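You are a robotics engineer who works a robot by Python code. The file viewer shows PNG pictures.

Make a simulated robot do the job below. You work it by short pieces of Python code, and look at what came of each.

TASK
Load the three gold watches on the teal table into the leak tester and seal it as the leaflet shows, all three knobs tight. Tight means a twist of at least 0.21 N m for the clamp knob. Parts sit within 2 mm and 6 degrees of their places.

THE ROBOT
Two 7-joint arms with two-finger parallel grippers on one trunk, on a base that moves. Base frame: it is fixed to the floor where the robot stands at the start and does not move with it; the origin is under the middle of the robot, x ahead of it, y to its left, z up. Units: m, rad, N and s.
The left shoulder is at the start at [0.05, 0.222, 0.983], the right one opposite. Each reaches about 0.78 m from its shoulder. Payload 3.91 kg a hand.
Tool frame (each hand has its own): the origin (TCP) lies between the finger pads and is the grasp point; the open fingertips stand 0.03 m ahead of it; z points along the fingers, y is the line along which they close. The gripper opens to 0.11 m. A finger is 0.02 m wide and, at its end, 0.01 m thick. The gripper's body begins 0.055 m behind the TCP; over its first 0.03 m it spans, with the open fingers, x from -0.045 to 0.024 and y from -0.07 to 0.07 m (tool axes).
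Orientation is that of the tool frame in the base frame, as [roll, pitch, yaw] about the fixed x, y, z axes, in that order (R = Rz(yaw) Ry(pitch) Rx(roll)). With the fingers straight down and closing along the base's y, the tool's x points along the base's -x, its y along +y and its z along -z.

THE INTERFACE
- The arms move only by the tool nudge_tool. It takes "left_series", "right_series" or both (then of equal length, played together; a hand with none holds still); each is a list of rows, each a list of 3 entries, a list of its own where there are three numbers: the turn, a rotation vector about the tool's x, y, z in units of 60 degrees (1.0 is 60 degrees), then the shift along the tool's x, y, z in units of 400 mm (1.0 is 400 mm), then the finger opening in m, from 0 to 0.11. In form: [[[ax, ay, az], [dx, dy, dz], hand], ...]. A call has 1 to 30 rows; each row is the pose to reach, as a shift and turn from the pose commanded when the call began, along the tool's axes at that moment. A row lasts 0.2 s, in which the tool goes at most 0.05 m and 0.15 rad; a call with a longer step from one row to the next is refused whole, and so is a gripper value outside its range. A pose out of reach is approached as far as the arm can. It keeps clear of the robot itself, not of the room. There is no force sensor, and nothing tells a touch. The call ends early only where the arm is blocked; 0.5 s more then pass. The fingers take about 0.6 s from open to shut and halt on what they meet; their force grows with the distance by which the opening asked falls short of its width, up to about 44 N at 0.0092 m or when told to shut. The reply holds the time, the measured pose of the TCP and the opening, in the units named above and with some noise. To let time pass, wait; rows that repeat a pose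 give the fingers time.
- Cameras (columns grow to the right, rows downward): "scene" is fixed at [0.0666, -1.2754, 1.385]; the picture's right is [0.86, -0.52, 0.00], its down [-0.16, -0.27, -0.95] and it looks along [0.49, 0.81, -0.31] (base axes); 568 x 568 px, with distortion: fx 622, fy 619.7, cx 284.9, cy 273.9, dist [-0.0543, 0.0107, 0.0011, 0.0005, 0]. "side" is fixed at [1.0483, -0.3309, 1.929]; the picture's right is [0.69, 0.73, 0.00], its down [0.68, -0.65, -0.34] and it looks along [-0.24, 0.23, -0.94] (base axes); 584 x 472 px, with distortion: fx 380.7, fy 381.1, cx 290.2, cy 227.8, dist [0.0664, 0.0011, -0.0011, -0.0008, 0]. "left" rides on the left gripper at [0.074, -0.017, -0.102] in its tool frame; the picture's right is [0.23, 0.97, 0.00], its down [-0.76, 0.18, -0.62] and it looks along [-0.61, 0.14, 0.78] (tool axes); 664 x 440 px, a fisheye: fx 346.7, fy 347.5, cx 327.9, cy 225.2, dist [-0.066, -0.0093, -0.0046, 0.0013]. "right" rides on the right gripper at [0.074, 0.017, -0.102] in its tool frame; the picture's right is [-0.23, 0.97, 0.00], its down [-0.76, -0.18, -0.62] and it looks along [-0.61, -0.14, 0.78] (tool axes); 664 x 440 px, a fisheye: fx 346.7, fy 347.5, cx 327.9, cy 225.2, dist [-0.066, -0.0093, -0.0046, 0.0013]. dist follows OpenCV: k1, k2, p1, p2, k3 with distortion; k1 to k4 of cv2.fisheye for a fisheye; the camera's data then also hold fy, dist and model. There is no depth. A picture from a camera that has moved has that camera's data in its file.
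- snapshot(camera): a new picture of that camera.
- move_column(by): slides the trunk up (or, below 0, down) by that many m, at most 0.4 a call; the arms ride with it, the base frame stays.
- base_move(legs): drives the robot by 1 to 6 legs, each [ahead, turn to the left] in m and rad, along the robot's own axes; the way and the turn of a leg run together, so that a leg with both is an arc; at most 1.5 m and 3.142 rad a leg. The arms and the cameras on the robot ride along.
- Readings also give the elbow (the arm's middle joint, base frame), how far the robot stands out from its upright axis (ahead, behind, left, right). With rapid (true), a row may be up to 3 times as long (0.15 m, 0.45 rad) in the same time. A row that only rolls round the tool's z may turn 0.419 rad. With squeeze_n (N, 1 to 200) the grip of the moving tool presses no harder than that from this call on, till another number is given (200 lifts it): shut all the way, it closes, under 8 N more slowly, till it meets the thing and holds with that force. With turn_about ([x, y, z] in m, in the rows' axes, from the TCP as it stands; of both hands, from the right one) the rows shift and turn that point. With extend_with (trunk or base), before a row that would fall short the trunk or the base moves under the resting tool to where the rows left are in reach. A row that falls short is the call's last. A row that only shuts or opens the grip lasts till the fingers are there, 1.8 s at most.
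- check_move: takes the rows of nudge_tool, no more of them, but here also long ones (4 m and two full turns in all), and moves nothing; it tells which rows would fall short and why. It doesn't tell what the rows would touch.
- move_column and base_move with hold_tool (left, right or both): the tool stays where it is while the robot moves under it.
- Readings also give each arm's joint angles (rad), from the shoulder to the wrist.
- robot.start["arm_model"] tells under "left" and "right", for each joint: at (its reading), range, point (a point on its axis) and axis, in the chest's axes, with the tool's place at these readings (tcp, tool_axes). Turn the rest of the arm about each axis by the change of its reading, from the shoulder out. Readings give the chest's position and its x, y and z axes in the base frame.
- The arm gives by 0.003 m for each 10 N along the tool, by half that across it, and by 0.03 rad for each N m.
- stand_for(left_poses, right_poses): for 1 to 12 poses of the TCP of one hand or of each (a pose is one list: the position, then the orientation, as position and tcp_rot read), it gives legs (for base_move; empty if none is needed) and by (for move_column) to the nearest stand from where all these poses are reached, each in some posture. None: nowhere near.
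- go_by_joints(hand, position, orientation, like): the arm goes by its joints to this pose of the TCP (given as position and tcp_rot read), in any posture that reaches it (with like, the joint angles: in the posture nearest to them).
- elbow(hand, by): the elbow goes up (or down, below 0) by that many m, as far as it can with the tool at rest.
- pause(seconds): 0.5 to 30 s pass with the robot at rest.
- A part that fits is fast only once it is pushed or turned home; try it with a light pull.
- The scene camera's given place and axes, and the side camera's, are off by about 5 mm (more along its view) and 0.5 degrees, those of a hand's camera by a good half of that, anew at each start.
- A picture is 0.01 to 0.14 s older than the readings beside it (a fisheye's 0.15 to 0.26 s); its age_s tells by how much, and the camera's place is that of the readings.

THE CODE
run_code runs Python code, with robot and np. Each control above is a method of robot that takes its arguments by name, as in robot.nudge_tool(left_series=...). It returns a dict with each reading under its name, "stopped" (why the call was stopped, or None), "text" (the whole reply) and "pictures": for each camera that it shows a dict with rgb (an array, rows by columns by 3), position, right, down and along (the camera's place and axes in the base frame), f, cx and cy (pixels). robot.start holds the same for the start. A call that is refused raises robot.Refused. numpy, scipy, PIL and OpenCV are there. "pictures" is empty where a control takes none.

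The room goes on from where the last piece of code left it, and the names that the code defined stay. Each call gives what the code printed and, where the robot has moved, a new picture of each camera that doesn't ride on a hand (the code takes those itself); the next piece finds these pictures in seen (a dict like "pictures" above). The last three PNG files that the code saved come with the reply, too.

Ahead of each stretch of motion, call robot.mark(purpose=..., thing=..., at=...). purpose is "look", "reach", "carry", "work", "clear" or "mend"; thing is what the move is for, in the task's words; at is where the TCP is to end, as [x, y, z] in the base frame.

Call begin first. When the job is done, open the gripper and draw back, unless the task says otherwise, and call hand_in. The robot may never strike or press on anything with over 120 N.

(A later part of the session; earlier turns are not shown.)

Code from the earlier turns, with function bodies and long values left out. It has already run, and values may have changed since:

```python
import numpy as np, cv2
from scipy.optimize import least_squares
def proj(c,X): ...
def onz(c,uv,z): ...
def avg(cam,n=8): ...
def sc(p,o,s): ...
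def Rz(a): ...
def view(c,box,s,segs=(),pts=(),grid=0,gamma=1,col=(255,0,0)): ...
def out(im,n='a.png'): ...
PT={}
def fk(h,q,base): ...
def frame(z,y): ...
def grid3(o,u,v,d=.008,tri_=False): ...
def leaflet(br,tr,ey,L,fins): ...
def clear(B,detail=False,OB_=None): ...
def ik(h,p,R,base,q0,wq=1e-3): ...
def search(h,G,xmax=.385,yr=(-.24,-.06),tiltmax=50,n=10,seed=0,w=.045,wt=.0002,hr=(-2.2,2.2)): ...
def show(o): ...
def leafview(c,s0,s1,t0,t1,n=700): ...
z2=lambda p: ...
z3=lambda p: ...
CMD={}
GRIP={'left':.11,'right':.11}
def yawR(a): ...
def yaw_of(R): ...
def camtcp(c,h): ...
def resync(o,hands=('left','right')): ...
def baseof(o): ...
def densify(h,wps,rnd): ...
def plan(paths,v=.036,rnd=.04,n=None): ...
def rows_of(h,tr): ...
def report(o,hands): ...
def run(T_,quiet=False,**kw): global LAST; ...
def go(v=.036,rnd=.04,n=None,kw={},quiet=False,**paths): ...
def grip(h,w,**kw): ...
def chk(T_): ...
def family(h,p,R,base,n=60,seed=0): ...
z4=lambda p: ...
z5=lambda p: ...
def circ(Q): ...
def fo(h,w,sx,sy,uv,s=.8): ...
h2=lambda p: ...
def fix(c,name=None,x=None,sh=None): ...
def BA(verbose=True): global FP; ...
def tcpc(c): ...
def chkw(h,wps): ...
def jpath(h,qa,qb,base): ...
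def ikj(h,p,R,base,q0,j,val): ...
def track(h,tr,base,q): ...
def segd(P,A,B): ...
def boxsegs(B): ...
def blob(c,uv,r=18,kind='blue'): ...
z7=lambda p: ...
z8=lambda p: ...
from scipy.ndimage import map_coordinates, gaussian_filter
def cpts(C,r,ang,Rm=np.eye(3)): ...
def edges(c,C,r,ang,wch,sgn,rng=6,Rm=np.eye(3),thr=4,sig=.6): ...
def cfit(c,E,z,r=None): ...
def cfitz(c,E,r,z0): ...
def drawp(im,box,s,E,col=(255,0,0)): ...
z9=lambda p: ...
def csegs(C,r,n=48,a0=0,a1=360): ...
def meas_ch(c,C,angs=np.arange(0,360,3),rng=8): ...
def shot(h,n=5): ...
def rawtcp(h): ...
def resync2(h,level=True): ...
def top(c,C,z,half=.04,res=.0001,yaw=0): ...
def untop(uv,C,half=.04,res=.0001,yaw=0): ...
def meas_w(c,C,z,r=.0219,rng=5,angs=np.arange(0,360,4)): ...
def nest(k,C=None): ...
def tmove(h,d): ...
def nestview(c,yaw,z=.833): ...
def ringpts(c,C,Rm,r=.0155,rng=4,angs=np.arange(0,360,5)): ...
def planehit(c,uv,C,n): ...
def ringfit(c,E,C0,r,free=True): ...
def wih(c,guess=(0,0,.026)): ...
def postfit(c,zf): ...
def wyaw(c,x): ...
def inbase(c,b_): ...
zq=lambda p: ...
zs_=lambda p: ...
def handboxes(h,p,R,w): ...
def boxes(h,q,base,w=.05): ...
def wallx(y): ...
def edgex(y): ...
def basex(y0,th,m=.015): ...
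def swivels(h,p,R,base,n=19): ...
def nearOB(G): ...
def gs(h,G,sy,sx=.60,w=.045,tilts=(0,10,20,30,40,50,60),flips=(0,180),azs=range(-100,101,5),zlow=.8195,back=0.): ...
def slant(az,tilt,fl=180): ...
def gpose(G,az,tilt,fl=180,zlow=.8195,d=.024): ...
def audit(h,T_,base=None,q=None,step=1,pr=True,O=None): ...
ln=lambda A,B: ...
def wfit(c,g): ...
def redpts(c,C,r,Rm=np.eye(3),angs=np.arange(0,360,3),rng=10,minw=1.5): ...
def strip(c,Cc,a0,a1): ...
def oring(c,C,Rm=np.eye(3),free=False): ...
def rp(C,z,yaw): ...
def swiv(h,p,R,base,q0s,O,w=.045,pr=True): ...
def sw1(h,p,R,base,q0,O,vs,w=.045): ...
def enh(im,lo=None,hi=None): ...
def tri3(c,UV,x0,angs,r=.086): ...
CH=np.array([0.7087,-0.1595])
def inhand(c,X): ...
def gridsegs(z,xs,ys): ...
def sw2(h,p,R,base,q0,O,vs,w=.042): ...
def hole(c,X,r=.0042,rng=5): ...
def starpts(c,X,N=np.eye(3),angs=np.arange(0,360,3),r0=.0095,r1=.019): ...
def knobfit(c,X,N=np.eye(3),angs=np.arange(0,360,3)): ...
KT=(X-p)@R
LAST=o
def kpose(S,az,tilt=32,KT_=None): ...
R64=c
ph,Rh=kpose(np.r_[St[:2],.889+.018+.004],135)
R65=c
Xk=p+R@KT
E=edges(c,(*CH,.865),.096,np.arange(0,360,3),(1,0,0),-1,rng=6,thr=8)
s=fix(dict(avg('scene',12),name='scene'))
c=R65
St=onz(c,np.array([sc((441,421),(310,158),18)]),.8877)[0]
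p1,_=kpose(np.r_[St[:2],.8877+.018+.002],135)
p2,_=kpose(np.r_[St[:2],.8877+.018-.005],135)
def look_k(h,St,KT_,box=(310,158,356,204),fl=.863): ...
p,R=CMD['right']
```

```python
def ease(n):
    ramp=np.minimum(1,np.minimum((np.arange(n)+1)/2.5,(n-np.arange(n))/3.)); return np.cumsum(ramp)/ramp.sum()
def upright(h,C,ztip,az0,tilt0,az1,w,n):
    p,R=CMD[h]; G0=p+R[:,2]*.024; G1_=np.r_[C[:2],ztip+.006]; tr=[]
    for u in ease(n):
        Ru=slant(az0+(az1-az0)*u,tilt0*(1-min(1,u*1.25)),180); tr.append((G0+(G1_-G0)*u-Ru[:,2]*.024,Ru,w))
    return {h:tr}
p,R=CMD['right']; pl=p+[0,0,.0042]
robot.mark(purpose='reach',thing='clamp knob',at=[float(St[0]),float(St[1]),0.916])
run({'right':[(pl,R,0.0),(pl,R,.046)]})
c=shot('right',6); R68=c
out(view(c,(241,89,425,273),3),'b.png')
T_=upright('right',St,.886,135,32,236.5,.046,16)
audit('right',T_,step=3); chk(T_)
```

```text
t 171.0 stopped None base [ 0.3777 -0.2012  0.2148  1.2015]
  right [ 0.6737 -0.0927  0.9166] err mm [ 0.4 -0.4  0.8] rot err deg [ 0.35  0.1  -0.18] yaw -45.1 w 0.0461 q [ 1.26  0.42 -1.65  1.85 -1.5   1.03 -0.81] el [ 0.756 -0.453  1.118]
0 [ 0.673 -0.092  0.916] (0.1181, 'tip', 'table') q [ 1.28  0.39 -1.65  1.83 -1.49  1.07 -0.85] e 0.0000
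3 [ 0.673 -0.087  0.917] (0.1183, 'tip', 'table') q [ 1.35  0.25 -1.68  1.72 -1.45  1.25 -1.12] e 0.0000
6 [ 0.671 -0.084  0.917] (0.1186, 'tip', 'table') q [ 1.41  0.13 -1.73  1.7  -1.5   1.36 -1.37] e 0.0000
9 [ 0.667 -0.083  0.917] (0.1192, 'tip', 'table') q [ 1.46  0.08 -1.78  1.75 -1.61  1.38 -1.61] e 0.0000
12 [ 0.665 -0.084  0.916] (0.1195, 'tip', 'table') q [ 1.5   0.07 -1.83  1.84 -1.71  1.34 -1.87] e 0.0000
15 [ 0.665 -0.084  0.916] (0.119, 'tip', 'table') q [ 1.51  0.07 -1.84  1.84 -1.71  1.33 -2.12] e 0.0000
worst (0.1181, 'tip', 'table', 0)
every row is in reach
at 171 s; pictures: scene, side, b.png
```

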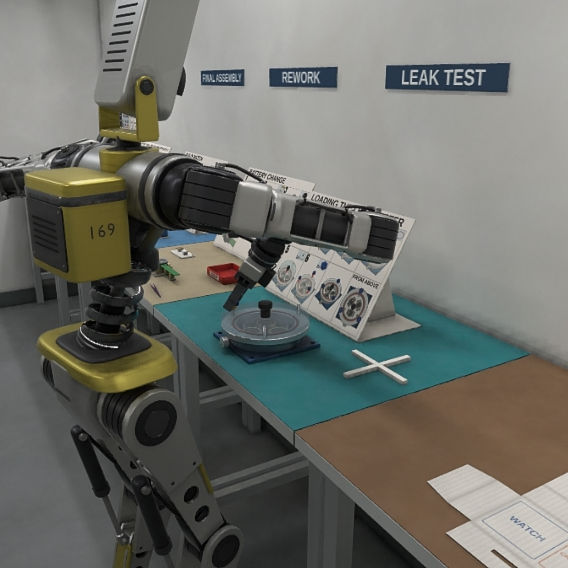

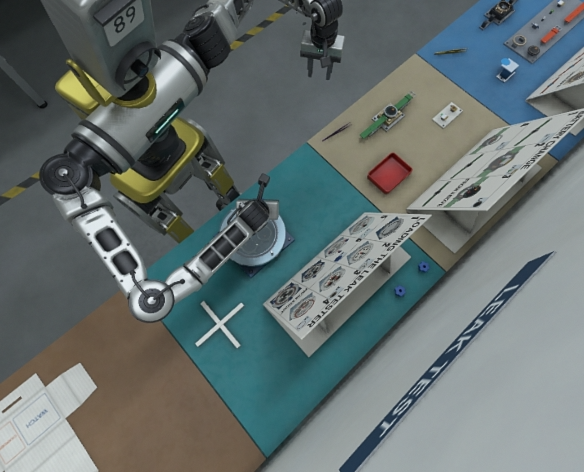

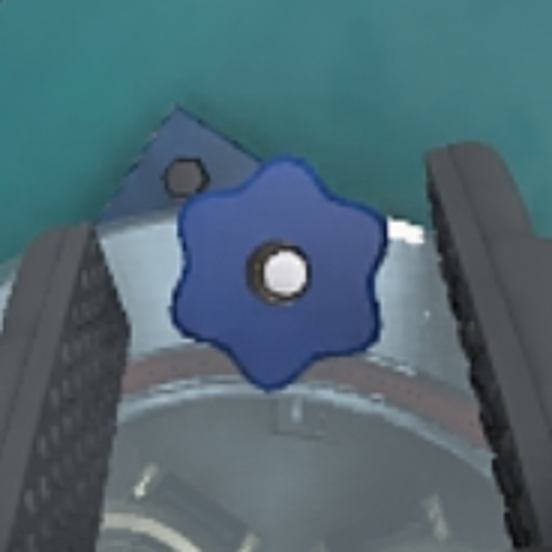

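```python
run(T_)
c=shot('right',8); R69=c
E=edges(c,(*CH,.865),.096,np.arange(0,360,3),(1,0,0),-1,rng=7,thr=8); F=cfitz(c,E,.0961,.865) if len(E)>10 else None; print(F)
for z in(.899,.901,.903): X,v=knobfit(c,(St[0],St[1],z))
out(view(c,(0,0,664,440),1.5,pts=[X]),'a.png'); out(view(c,(270,110,400,230),6,pts=[X]),'b.png')
s=fix(dict(avg('scene',12),name='scene')); out(view(s,(205,255,325,355),8,gamma=.8),'c.png')
```

```text
t 174.5 stopped None base [ 0.3777 -0.2012  0.2149  1.2016]
  right [ 0.6659 -0.085   0.9168] err mm [ 0.8 -0.7  0.8] rot err deg [0.18 0.06 0.03] yaw 56.5 w 0.0461 q [ 1.5   0.08 -1.82  1.84 -1.72  1.34 -2.12] el [ 0.764 -0.347  1.176]
(array([ 0.70989571, -0.15780785,  0.86435564]), 0.2, 71)
knob hole [ 0.66731 -0.08356  0.00435] 0.06 star r 0.01417 phase 4.0 dist 0.1381
knob hole [ 0.66637 -0.08447  0.00425] 0.06 star r 0.01393 phase 4.4 dist 0.1357
knob hole [ 0.66542 -0.08538  0.00418] 0.05 star r 0.0137 phase 4.3 dist 0.1333
at 175 s; pictures: scene, side, a.png, b.png, c.png
```

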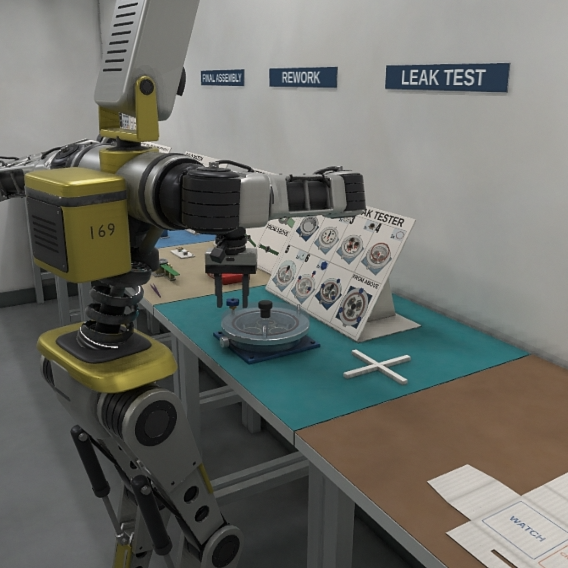

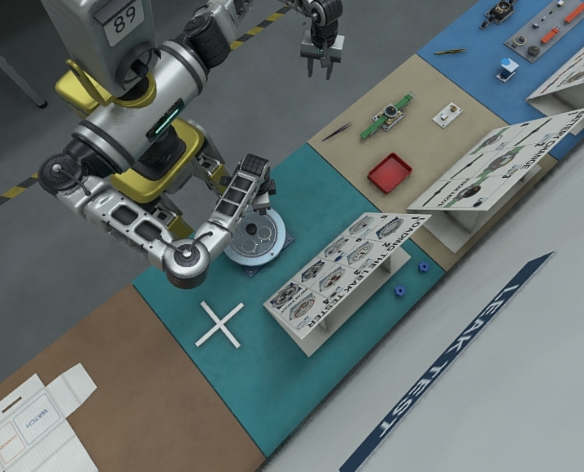

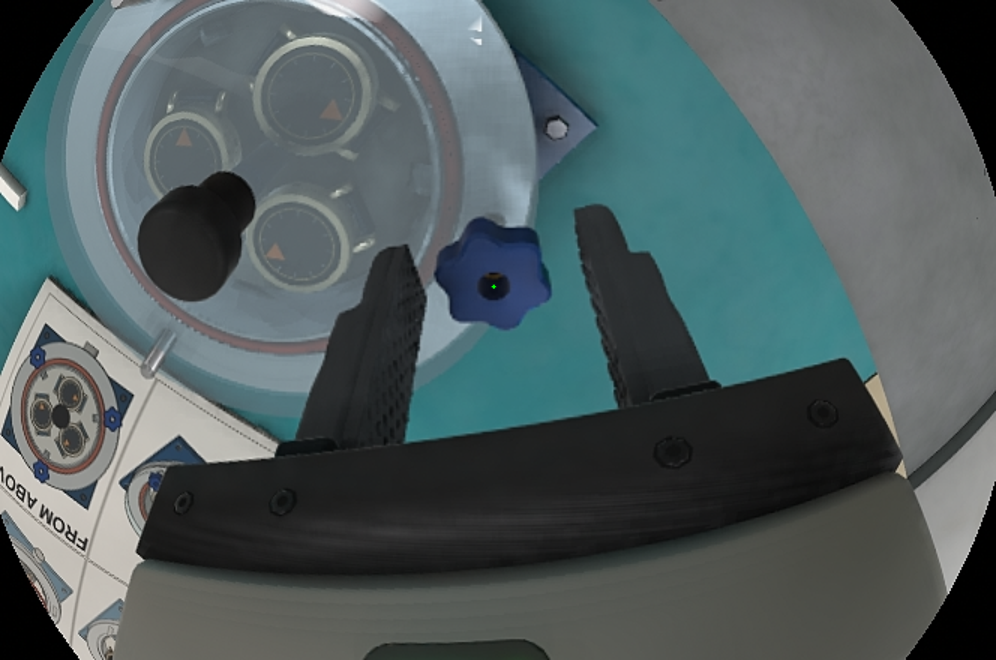

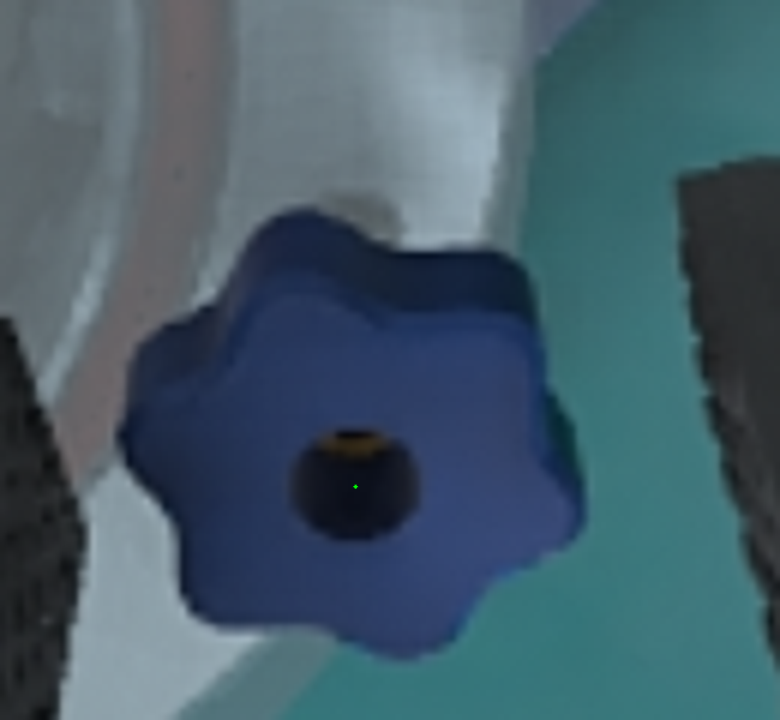

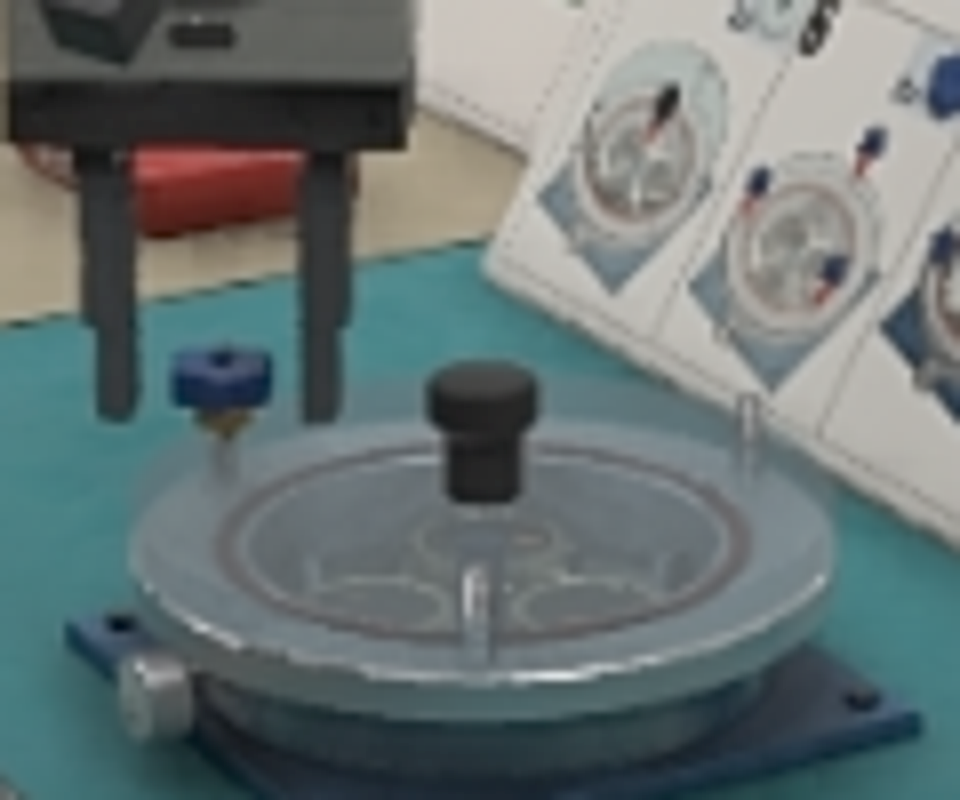

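```python
def roll(h,deg,w,step=19.,**kw):
    global LAST
    n=int(np.ceil(abs(deg)/step))+2; A=ease(n)*deg
    while np.abs(np.diff(np.r_[0,A])).max()>23.5: n+=1; A=ease(n)*deg
    o=robot.nudge_tool(**{h+'_series':[[[0,0,float(a/60)],[0,0,0],float(w)] for a in A]},**kw); LAST=o
    if o['stopped']: print('STOPPED',o['text']); resync2(h); return o
    p,R=CMD[h]; CMD[h]=(p,R@Rz(deg)); GRIP[h]=w; report(o,[h]); return o
def kstate(h,z,name=None,sc_=True):
    c=shot(h,8); p,R=CMD[h]; y=yaw_of(R)
    E=edges(c,(*CH,.865),.096,np.arange(0,360,3),(1,0,0),-1,rng=7,thr=8)
    if len(E)>15: F=cfitz(c,E,.0961,.865); print('flange',F[0].round(4),F[1:])
    X,v=knobfit(c,(p[0],p[1],z),angs=np.arange(-110,110,2)+y)
    print('phase rel hand %.1f'%((np.degrees(np.arctan2(v[2],v[1]))/6-y+30)%60-30))
    out(view(c,(250,90,420,240),4,pts=[X],gamma=.7),'b.png')
    if sc_: s=fix(dict(avg('scene',12),name='scene')); out(view(s,(205,255,325,355),8,gamma=.8),'c.png'); c['scene']=s
    return c
pk=np.array([0.6668,-0.0840,0.916])
robot.mark(purpose='work',thing='clamp knob',at=list(map(float,pk)))
run({'right':[(pk,yawR(61),.042),(pk,yawR(64),.038)]},quiet=True)
grip('right',0.0,squeeze_n=12)
R70=kstate('right',.9006)
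roll('right',140,0.0)
R71=kstate('right',.900)
```

```text
t 176.5 stopped None base [ 0.3777 -0.2012  0.2149  1.2016]
  right [ 0.6679 -0.0838  0.9174] err mm [1.1 0.2 1.4] rot err deg [0.22 0.06 0.09] yaw 64.1 w 0.0286 q [ 1.5   0.08 -1.83  1.84 -1.71  1.33 -2.26] el [ 0.761 -0.348  1.178]
flange [ 0.709  -0.1591  0.8635] (0.11, 62)
knob hole [ 0.66676 -0.08411  0.00421] 0.09 star r 0.01461 phase 60.0 dist 0.1355
phase rel hand -4.0
t 178.9 stopped None base [ 0.3774 -0.2007  0.2148  1.1999]
  right [ 0.6678 -0.0841  0.9169] err mm [ 1.  -0.1  0.9] rot err deg [-0.1  -0.06  0.05] yaw -76.0 w 0.0276 q [ 1.39  0.1  -1.72  1.84 -1.79  1.46  0.16] el [ 0.763 -0.355  1.148]
flange [ 0.7057 -0.1591  0.8644] (0.04, 54)
knob hole [ 0.66673 -0.08417  0.00423] 0.13 star r 0.01355 phase 37.4 dist 0.1362
phase rel hand -6.6
at 179 s; pictures: scene, side, b.png, c.png
```

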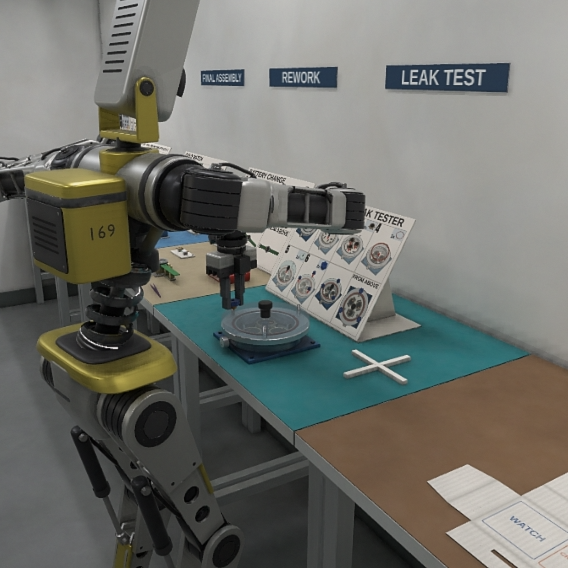

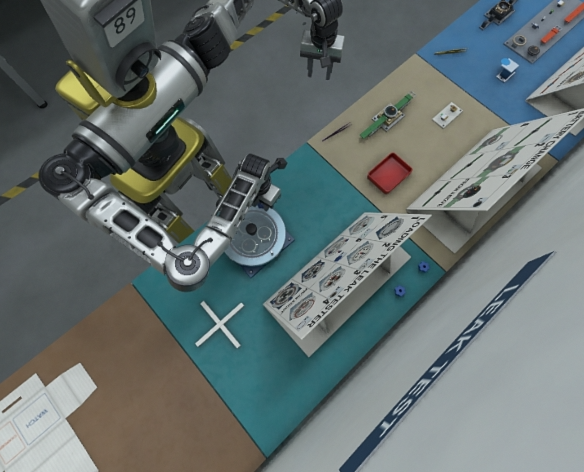

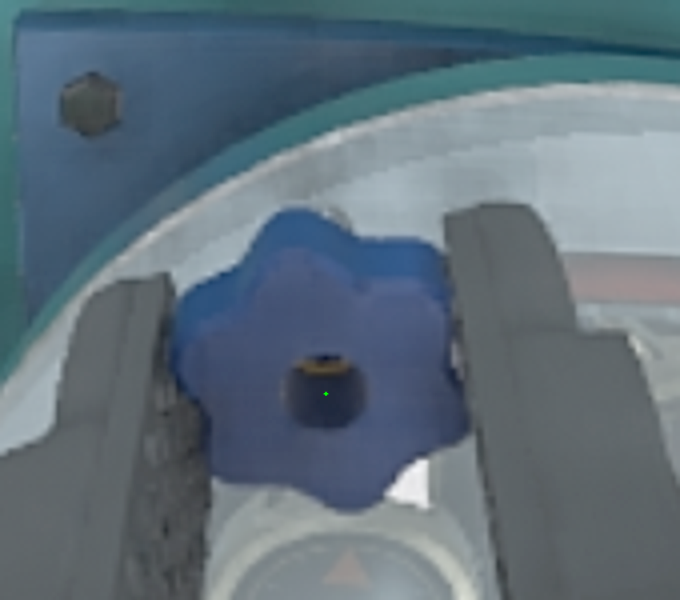

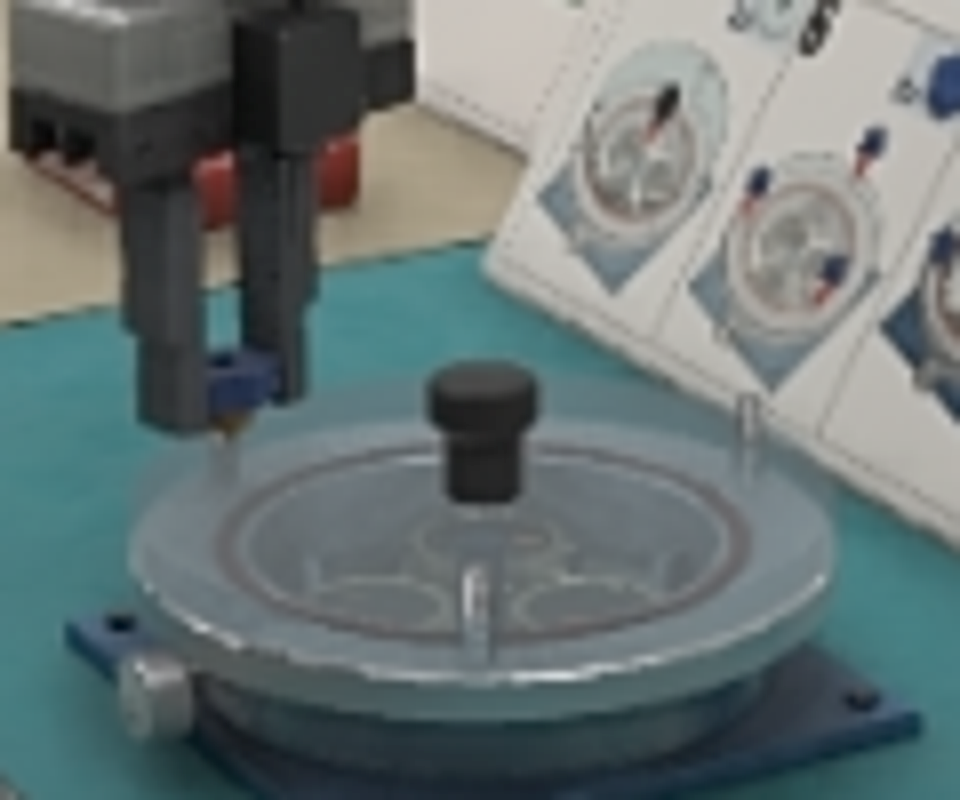

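```python
s2=fix(dict(avg('scene',25),name='scene'))
S=PT['sL']; sg=[((S[0],S[1],.865),(S[0],S[1],.91))]
out(np.hstack([view(q,(214,288,252,322),14,gamma=.7,segs=sg,pts=[S,(S[0],S[1],.9)]) for q in(R70['scene'],s2)]),'a.png')
out(np.hstack([view(q,(270,110,400,230),5,gamma=.6) for q in(R70,R71)]),'b.png')
print(LAST['text'])
```

```text
t: 178.9
left_position: [0.5217, 0.2861, 1.0393]
left_tcp_rot: [3.136, 0.002, -0.952]
left_gripper_width: 0.0423
left_joint angles: [2.059, 1.934, -1.826, 2.213, -1.581, 1.841, -0.866]
left_elbow: [0.2467, 0.2915, 1.1509]
right_position: [0.6678, -0.0841, 0.9169]
right_tcp_rot: [3.141, 0.002, 1.816]
right_gripper_width: 0.0276
right_joint angles: [1.393, 0.099, -1.724, 1.836, -1.787, 1.456, 0.162]
right_elbow: [0.7629, -0.3551, 1.148]
right joints allow a turn about the tool's z of: [3.142, -3.142]
trunk travel left (down, up): [-0.444, 0.039]
robot x, y, heading: [0.3778, -0.1964, 0.217]
stands out: [0.401, 0.293, 0.566, 0.293]
chest position: [0.3774, -0.2007, 1.1999]
chest axes: [[0.977, 0.2131, 0.0002], [-0.2131, 0.977, 0.0002], [-0.0002, -0.0003, 1.0]]
at 179 s; pictures: a.png, b.png
```

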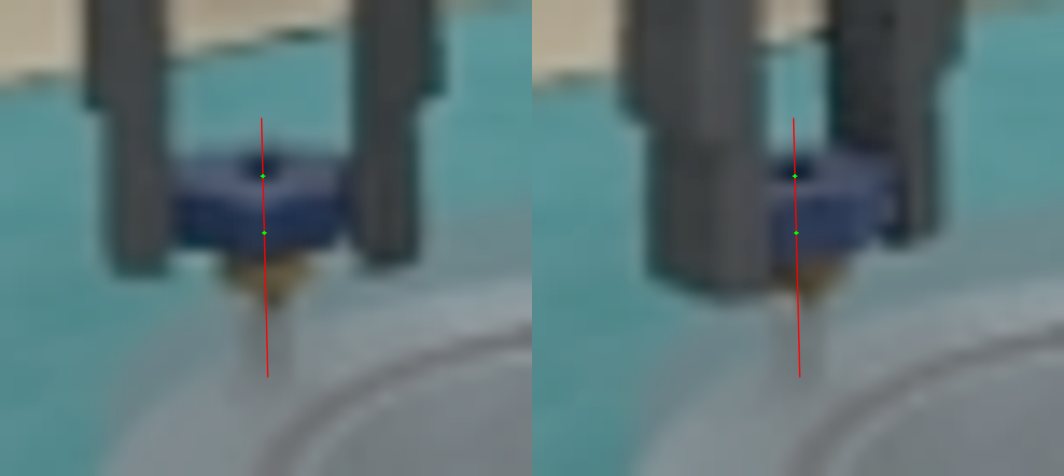

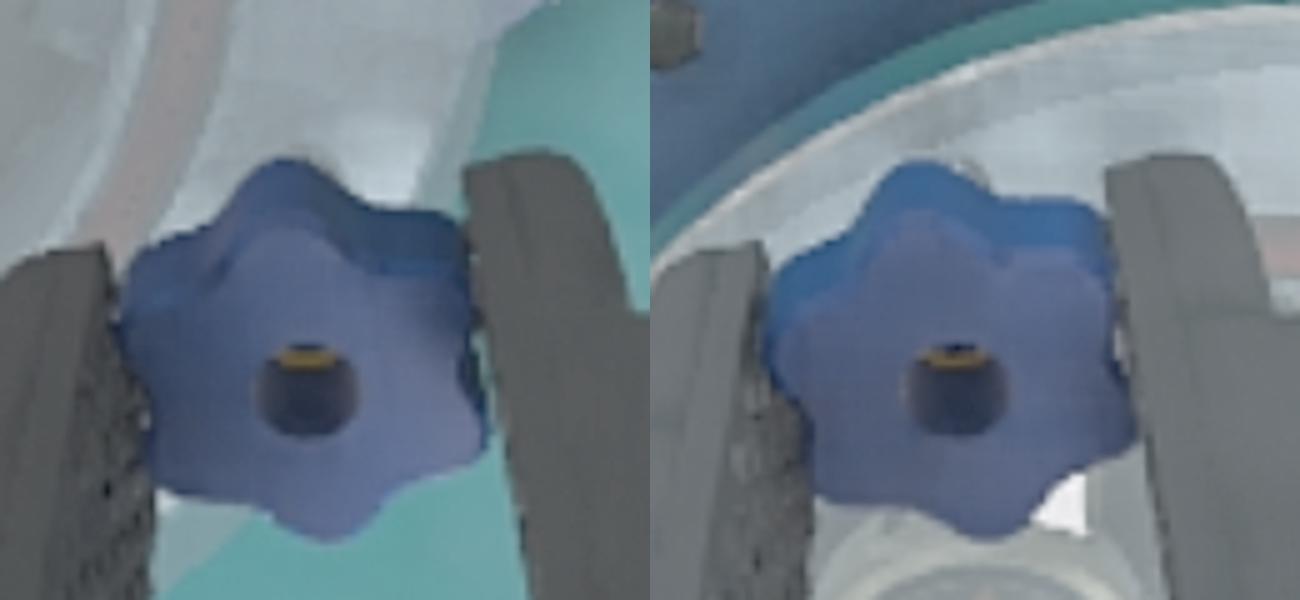

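```python
roll('right',152,0.0)
R72=kstate('right',.8995)
def kzoom(*ss,S=PT['sL']):
    u,v=proj(ss[0],(S[0],S[1],.888))[0].round().astype(int)
    out(np.hstack([view(q,(u-19,v-17,u+19,v+17),12,gamma=.7,pts=[(S[0],S[1],z) for z in(.879,.89,.9)]) for q in ss]),'c.png')
kzoom(R70['scene'],s2,R72['scene'])
```

```text
t 181.2 stopped None base [ 0.3778 -0.2007  0.2149  1.1996]
  right [ 0.6673 -0.0834  0.9163] err mm [0.5 0.6 0.3] rot err deg [ 0.15  0.18 -0.3 ] yaw 131.7 w 0.0276 q [ 1.16  0.11 -1.51  1.84 -1.96  1.68  2.75] el [ 0.742 -0.364  1.084]
flange [ 0.7058 -0.1604  0.8642] (0.05, 47)
knob hole [ 0.6667  -0.08343  0.00427] 0.11 star r 0.01393 phase 6.3 dist 0.1368
phase rel hand -5.7
at 181 s; pictures: scene, side, b.png, c.png
```

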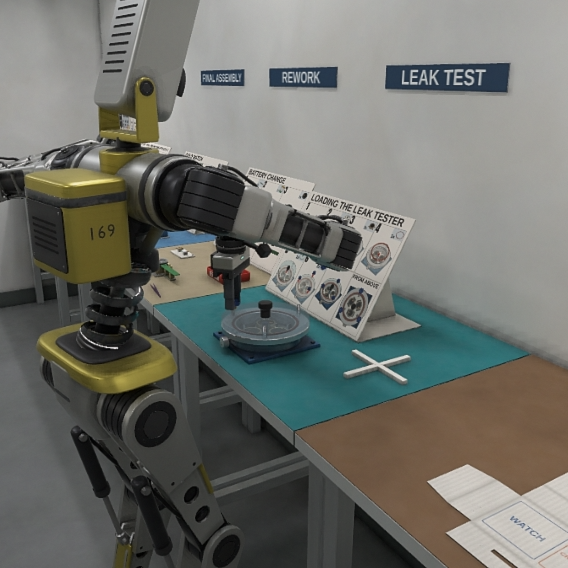

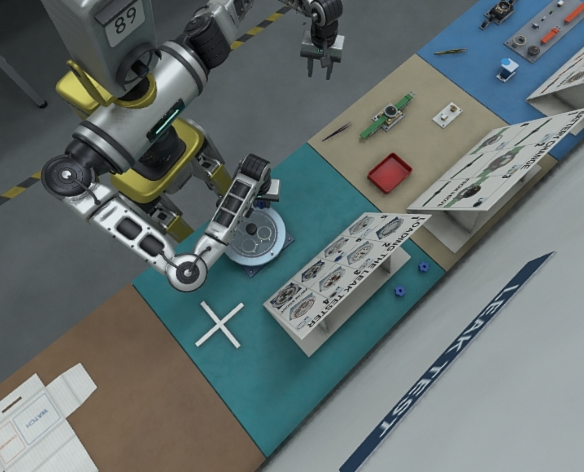

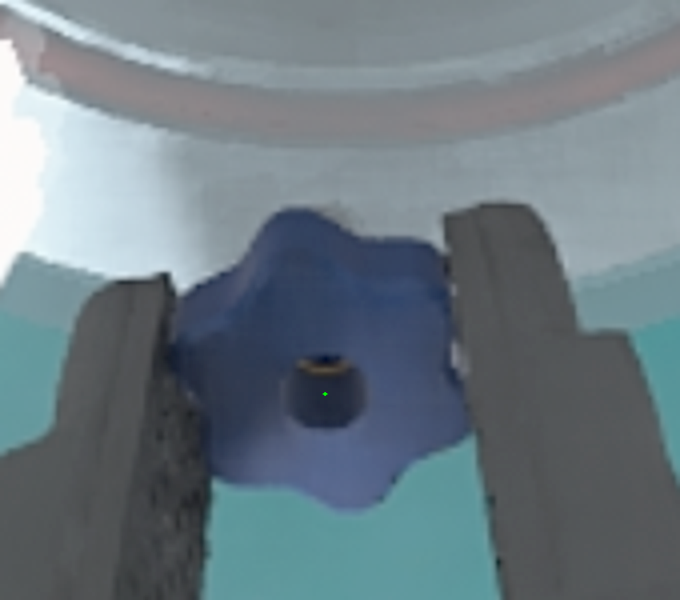

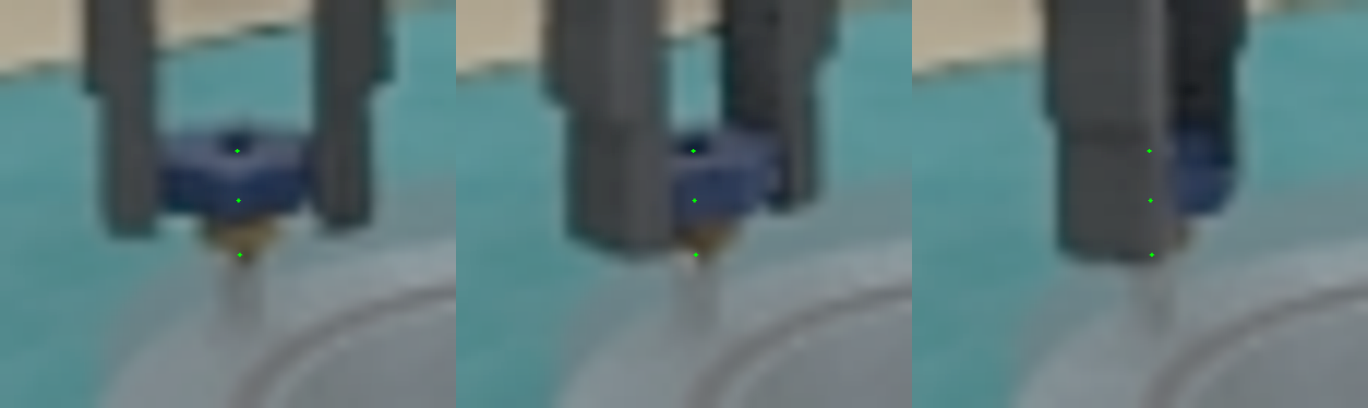

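```python
def turn(h,deg,w,dz=0.,first=True,**kw):
    # first row only works the fingers, then a pure roll; a small drop dz rides in the slow first row of the roll
    global LAST
    n=int(np.ceil(abs(deg)/21.))+2; A=ease(n)*deg
    while np.abs(np.diff(np.r_[0,A])).max()>23.5: n+=1; A=ease(n)*deg
    if dz and abs(A[0])>8: A[0]=np.sign(deg)*8.; 
    A[1]=np.sign(deg)*min(abs(A[1]),abs(A[0])+23.5)
    for i in range(2,n): A[i]=np.sign(deg)*min(abs(A[i]),abs(A[i-1])+23.5)
    assert abs(A[-1]-deg)<1e-6
    rows=([[[0,0,0],[0,0,0],float(w)]] if first else [])+[[[0,0,float(a/60)],[0,0,float(dz/.4)],float(w)] for a in A]
    o=robot.nudge_tool(**{h+'_series':rows},**kw); LAST=o
    if o['stopped']: print('STOPPED',o['text']); resync2(h); return o
    p,R=CMD[h]; CMD[h]=(p+R[:,2]*dz,R@Rz(deg)); GRIP[h]=w; report(o,[h]); return o
turn('right',-300,.041,dz=.0005)
R73=kstate('right',.899)
kzoom(R70['scene'],R73['scene'])
```

```text
t 185.4 stopped None base [ 0.3779 -0.201   0.2149  1.1996]
  right [ 0.668  -0.0844  0.9164] err mm [ 1.2 -0.4  0.9] rot err deg [0.26 0.25 0.11] yaw 72.1 w 0.0415 q [ 1.52  0.08 -1.84  1.84 -1.7   1.32 -2.4 ] el [ 0.765 -0.347  1.18 ]
flange [ 0.7119 -0.1561  0.8634] (0.13, 59)
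knob hole [ 0.66621 -0.08334  0.0043 ] 0.08 star r 0.01314 phase 15.2 dist 0.1367
phase rel hand 3.2
at 185 s; pictures: scene, side, b.png, c.png
```

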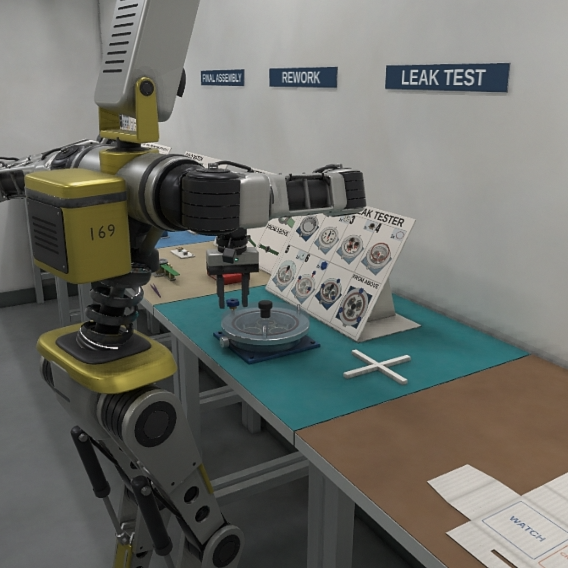

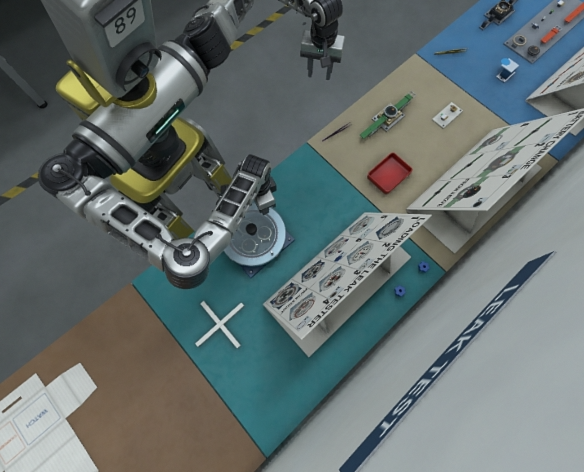

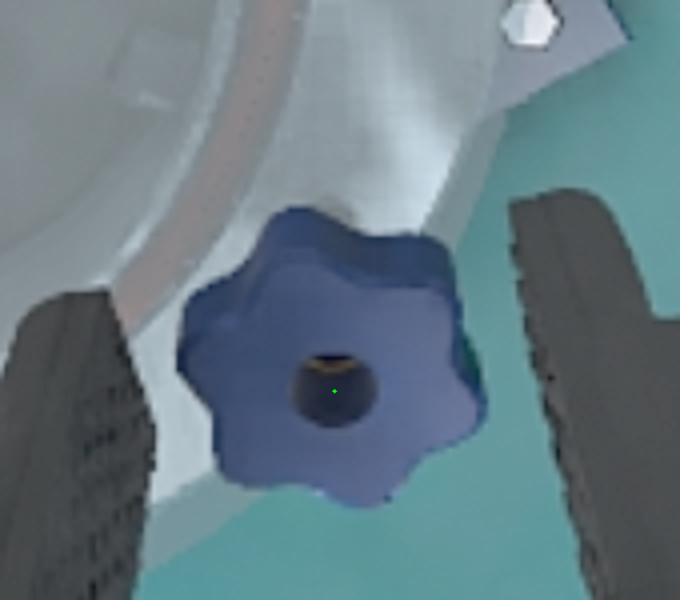

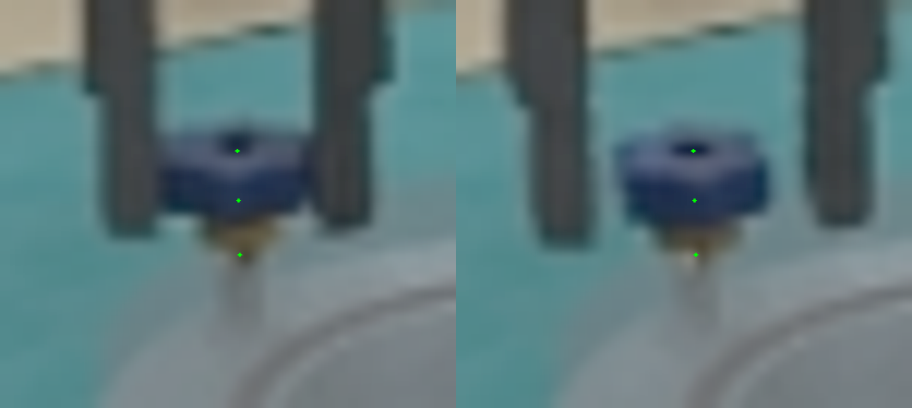

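```python
def kphase(c,X,y):
    im=gaussian_filter(c['rgb'].astype(float),.5); g=(im[...,2]-im[...,1])/(im.sum(2)/3+25); rr=np.arange(.0095,.019,.0001); P=[]
    for a in np.arange(-62,63,2)+y:
        q=proj(c,np.array(X)+rr[:,None]*np.array([np.cos(np.radians(a)),np.sin(np.radians(a)),0]))
        v=map_coordinates(g,[q[:,1],q[:,0]],order=1); d=-np.gradient(gaussian_filter(v,2)); P.append((np.radians(a),rr[d.argmax()]))
    a,r=np.array(P).T
    v=least_squares(lambda v:(v[0]+v[1]*np.cos(6*a)+v[2]*np.sin(6*a)-r)*1000,[.0136,0,0],loss='cauchy',f_scale=.3).x
    return round((np.degrees(np.arctan2(v[2],v[1]))/6-y+30)%60-30,1),round(v[0],5)
def kstate(h,z,S=None):
    c=shot(h,8); p,R=CMD[h]; y=yaw_of(R)
    (x,res,n),E=hole(c,(p[0],p[1],z),rng=8); X=np.r_[x[:2],z]; c['X']=X
    c['ph']=kphase(c,X,y)[0]
    print('hole',x.round(5),res,'phase rel hand, r',kphase(c,X,y),'cmd yaw %.1f'%y)
    out(view(c,(250,90,420,240),4,pts=[X],gamma=.7),'b.png')
    c['scene']=fix(dict(avg('scene',14),name='scene')); return c
for c,z in((R69,.9006),(R70,.9006),(R71,.9),(R72,.8995),(R73,.899)):
    p,R=c['cmd']; x=hole(c,(p[0],p[1],z),rng=8)[0][0]; print(kphase(c,np.r_[x[:2],z],yaw_of(R)))
turn('right',300,0.0,dz=.0007)
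R74=kstate('right',.898)
kzoom(R70['scene'],R73['scene'],R74['scene'])
```

```text
(2.4, 0.01333)
(-4.8, 0.0134)
(0.1, 0.01329)
(0.5, 0.01364)
(1.8, 0.01357)
t 190.4 stopped None base [ 0.3781 -0.1997  0.2149  1.2037]
  right [ 0.6668 -0.0837  0.915 ] err mm [0.  0.3 0.2] rot err deg [ 0.15  0.01 -0.3 ] yaw 131.7 w 0.0274 q [ 1.14  0.11 -1.51  1.83 -1.98  1.68  2.74] el [ 0.743 -0.361  1.079]
hole [ 0.66672 -0.08333  0.00432] 0.06 phase rel hand, r (0.9, 0.01361) cmd yaw 132.0
at 190 s; pictures: scene, side, b.png, c.png
```

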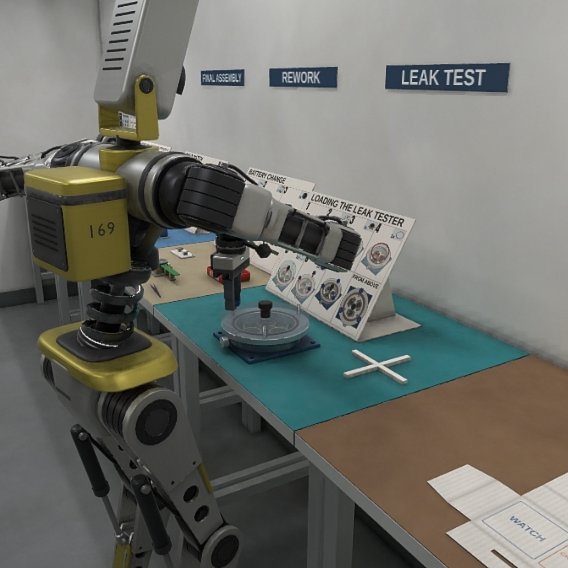

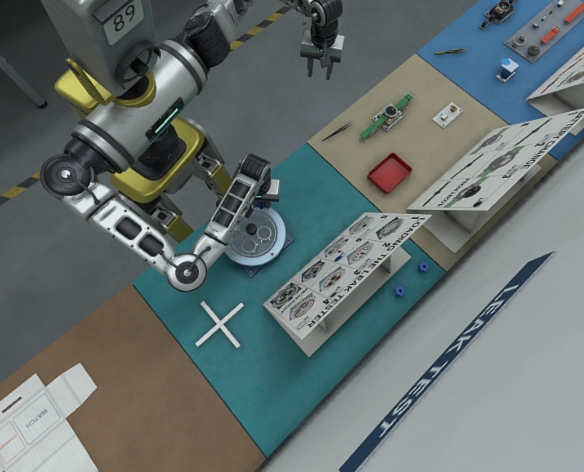

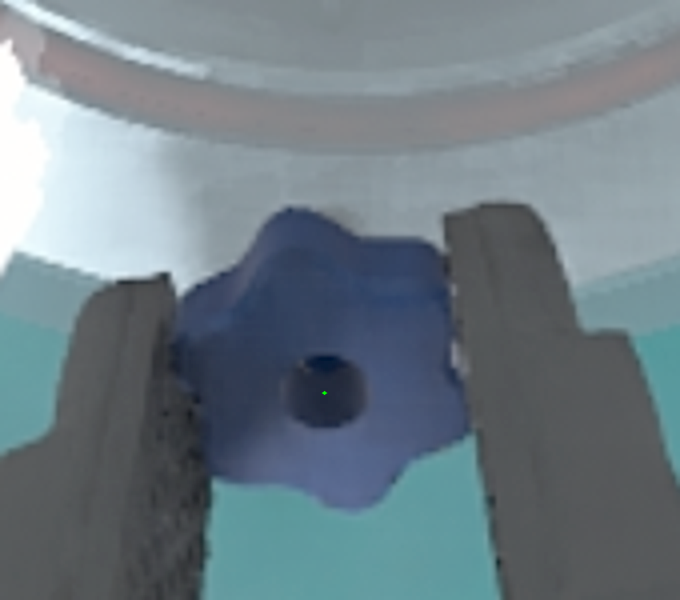

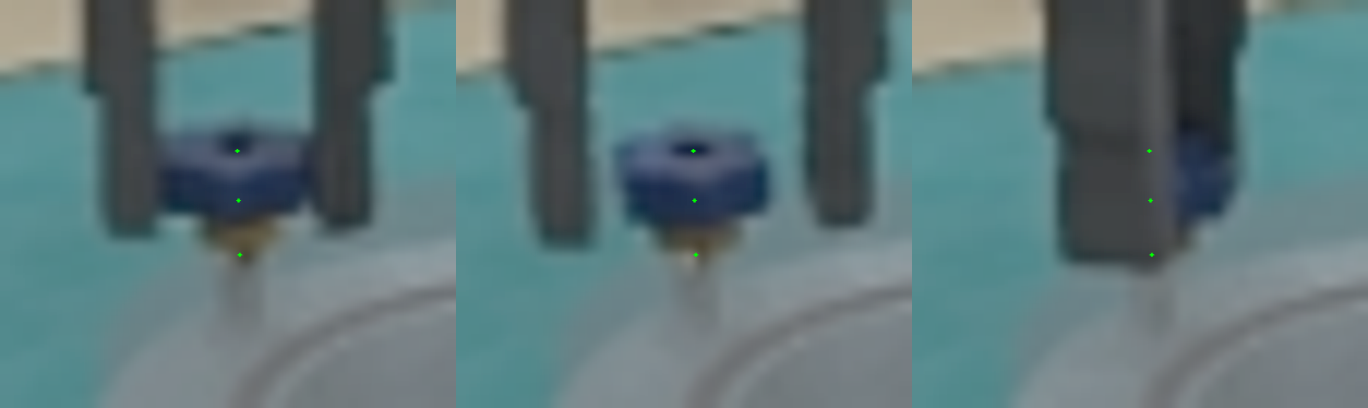

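```python
turn('right',-300,.041,dz=.0006)
R75=kstate('right',.8977)
kzoom(R70['scene'],R73['scene'],R75['scene'])
```

```text
t 194.6 stopped None base [ 0.3784 -0.1999  0.2149  1.2037]
  right [ 0.6682 -0.0839  0.915 ] err mm [1.4 0.1 0.8] rot err deg [0.3  0.18 0.17] yaw 72.2 w 0.0412 q [ 1.52  0.07 -1.85  1.83 -1.7   1.31 -2.4 ] el [ 0.764 -0.346  1.182]
hole [ 0.66672 -0.08381  0.00429] 0.06 phase rel hand, r (2.4, 0.01348) cmd yaw 72.0
at 195 s; pictures: scene, side, b.png, c.png
```

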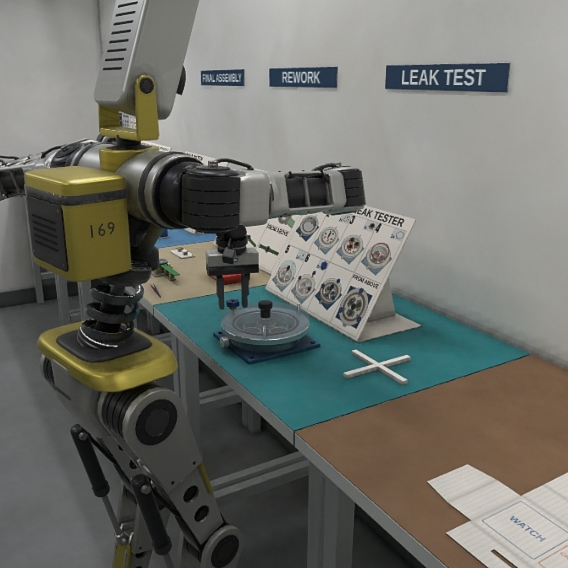

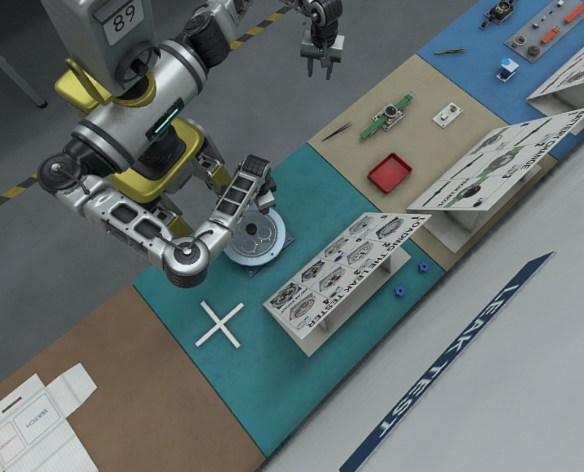

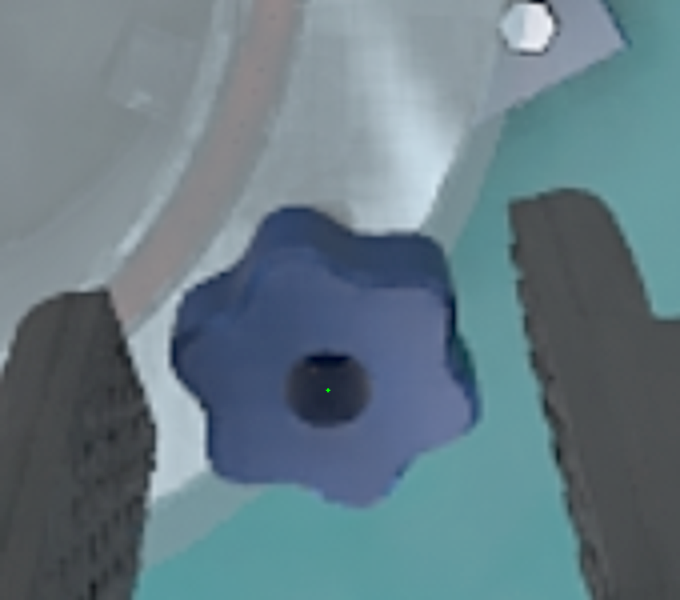

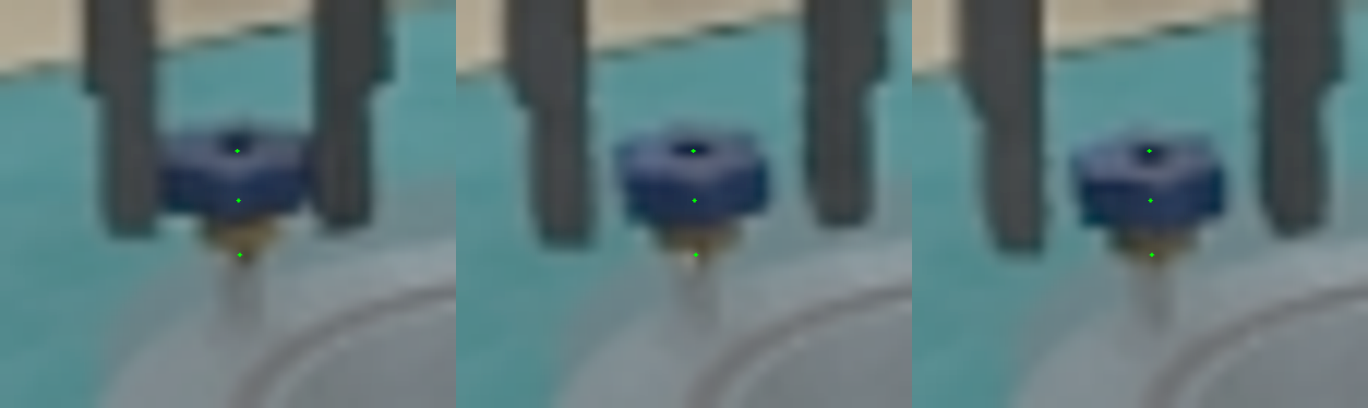

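```python
turn('right',150,0.0,dz=.0005)
R76=kstate('right',.8972)
kzoom(R73['scene'],R75['scene'],R76['scene'])
```

```text
t 198.2 stopped None base [ 0.3782 -0.2001  0.2148  1.2037]
  right [ 0.6679 -0.0846  0.9152] err mm [ 1.1 -0.6  1.5] rot err deg [-0.22 -0.08 -0.13] yaw -78.1 w 0.0273 q [ 1.37  0.1  -1.72  1.83 -1.81  1.46  0.19] el [ 0.762 -0.356  1.14 ]
hole [ 0.66655 -0.0845   0.00428] 0.08 phase rel hand, r (0.8, 0.01339) cmd yaw -78.0
at 198 s; pictures: scene, side, b.png, c.png
```

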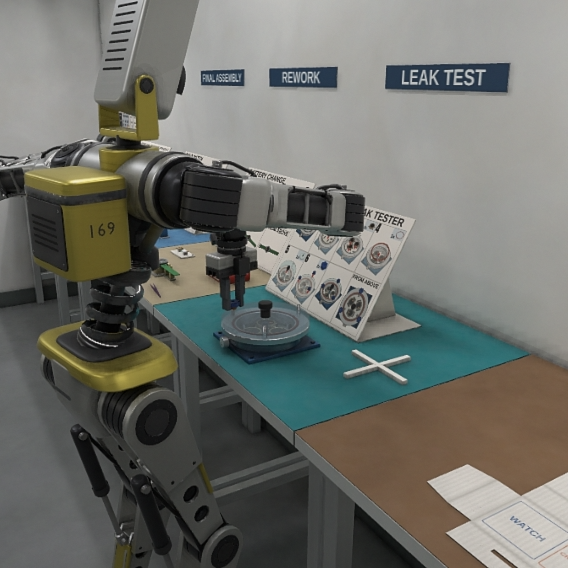

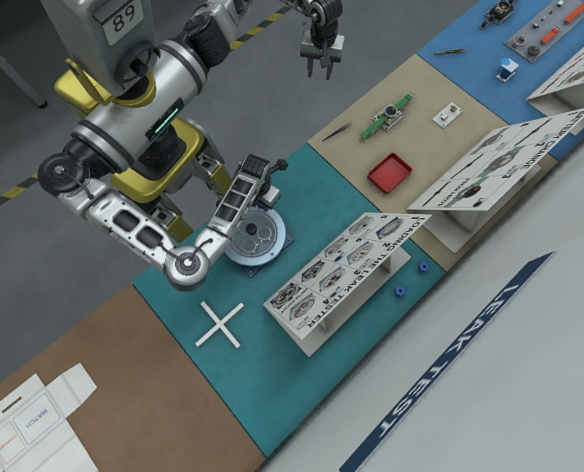

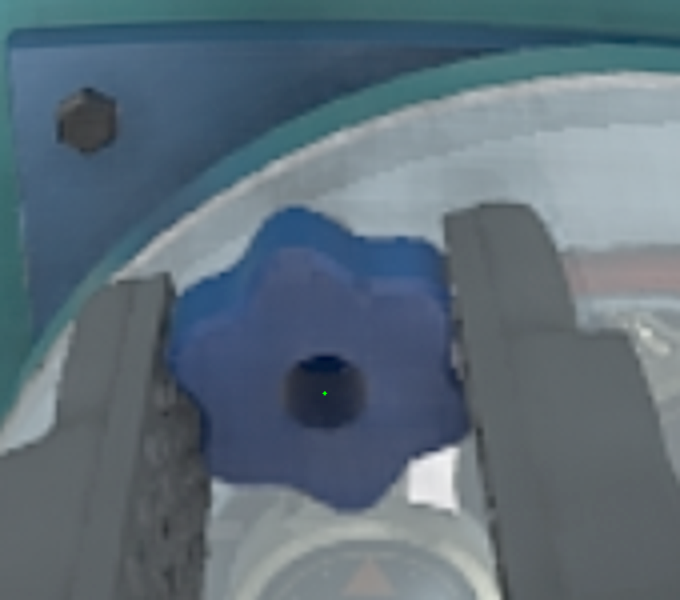

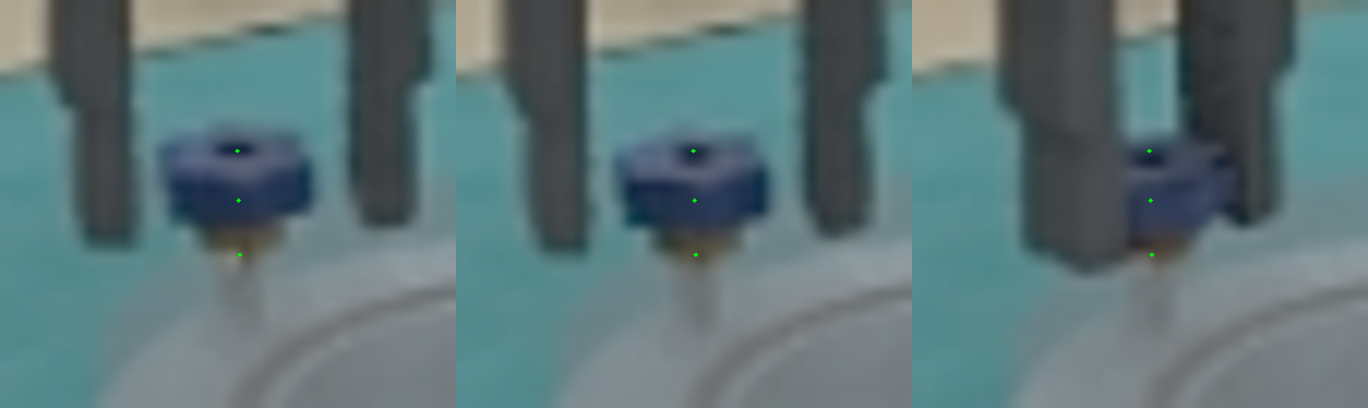

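```python
turn('right',150,0.0,first=False)
R77=kstate('right',.8967)
kzoom(R75['scene'],R76['scene'],R77['scene'])
```

```text
t 200.6 stopped None base [ 0.3779 -0.2     0.2149  1.2012]
  right [ 0.6672 -0.0836  0.9132] err mm [ 0.4  0.4 -0.5] rot err deg [ 0.23  0.09 -0.19] yaw 131.8 w 0.0273 q [ 1.15  0.12 -1.52  1.83 -1.97  1.67  2.74] el [ 0.746 -0.361  1.081]
hole [ 0.66633 -0.08304  0.00415] 0.15 phase rel hand, r (0.1, 0.01349) cmd yaw 132.0
at 201 s; pictures: scene, side, b.png, c.png
```

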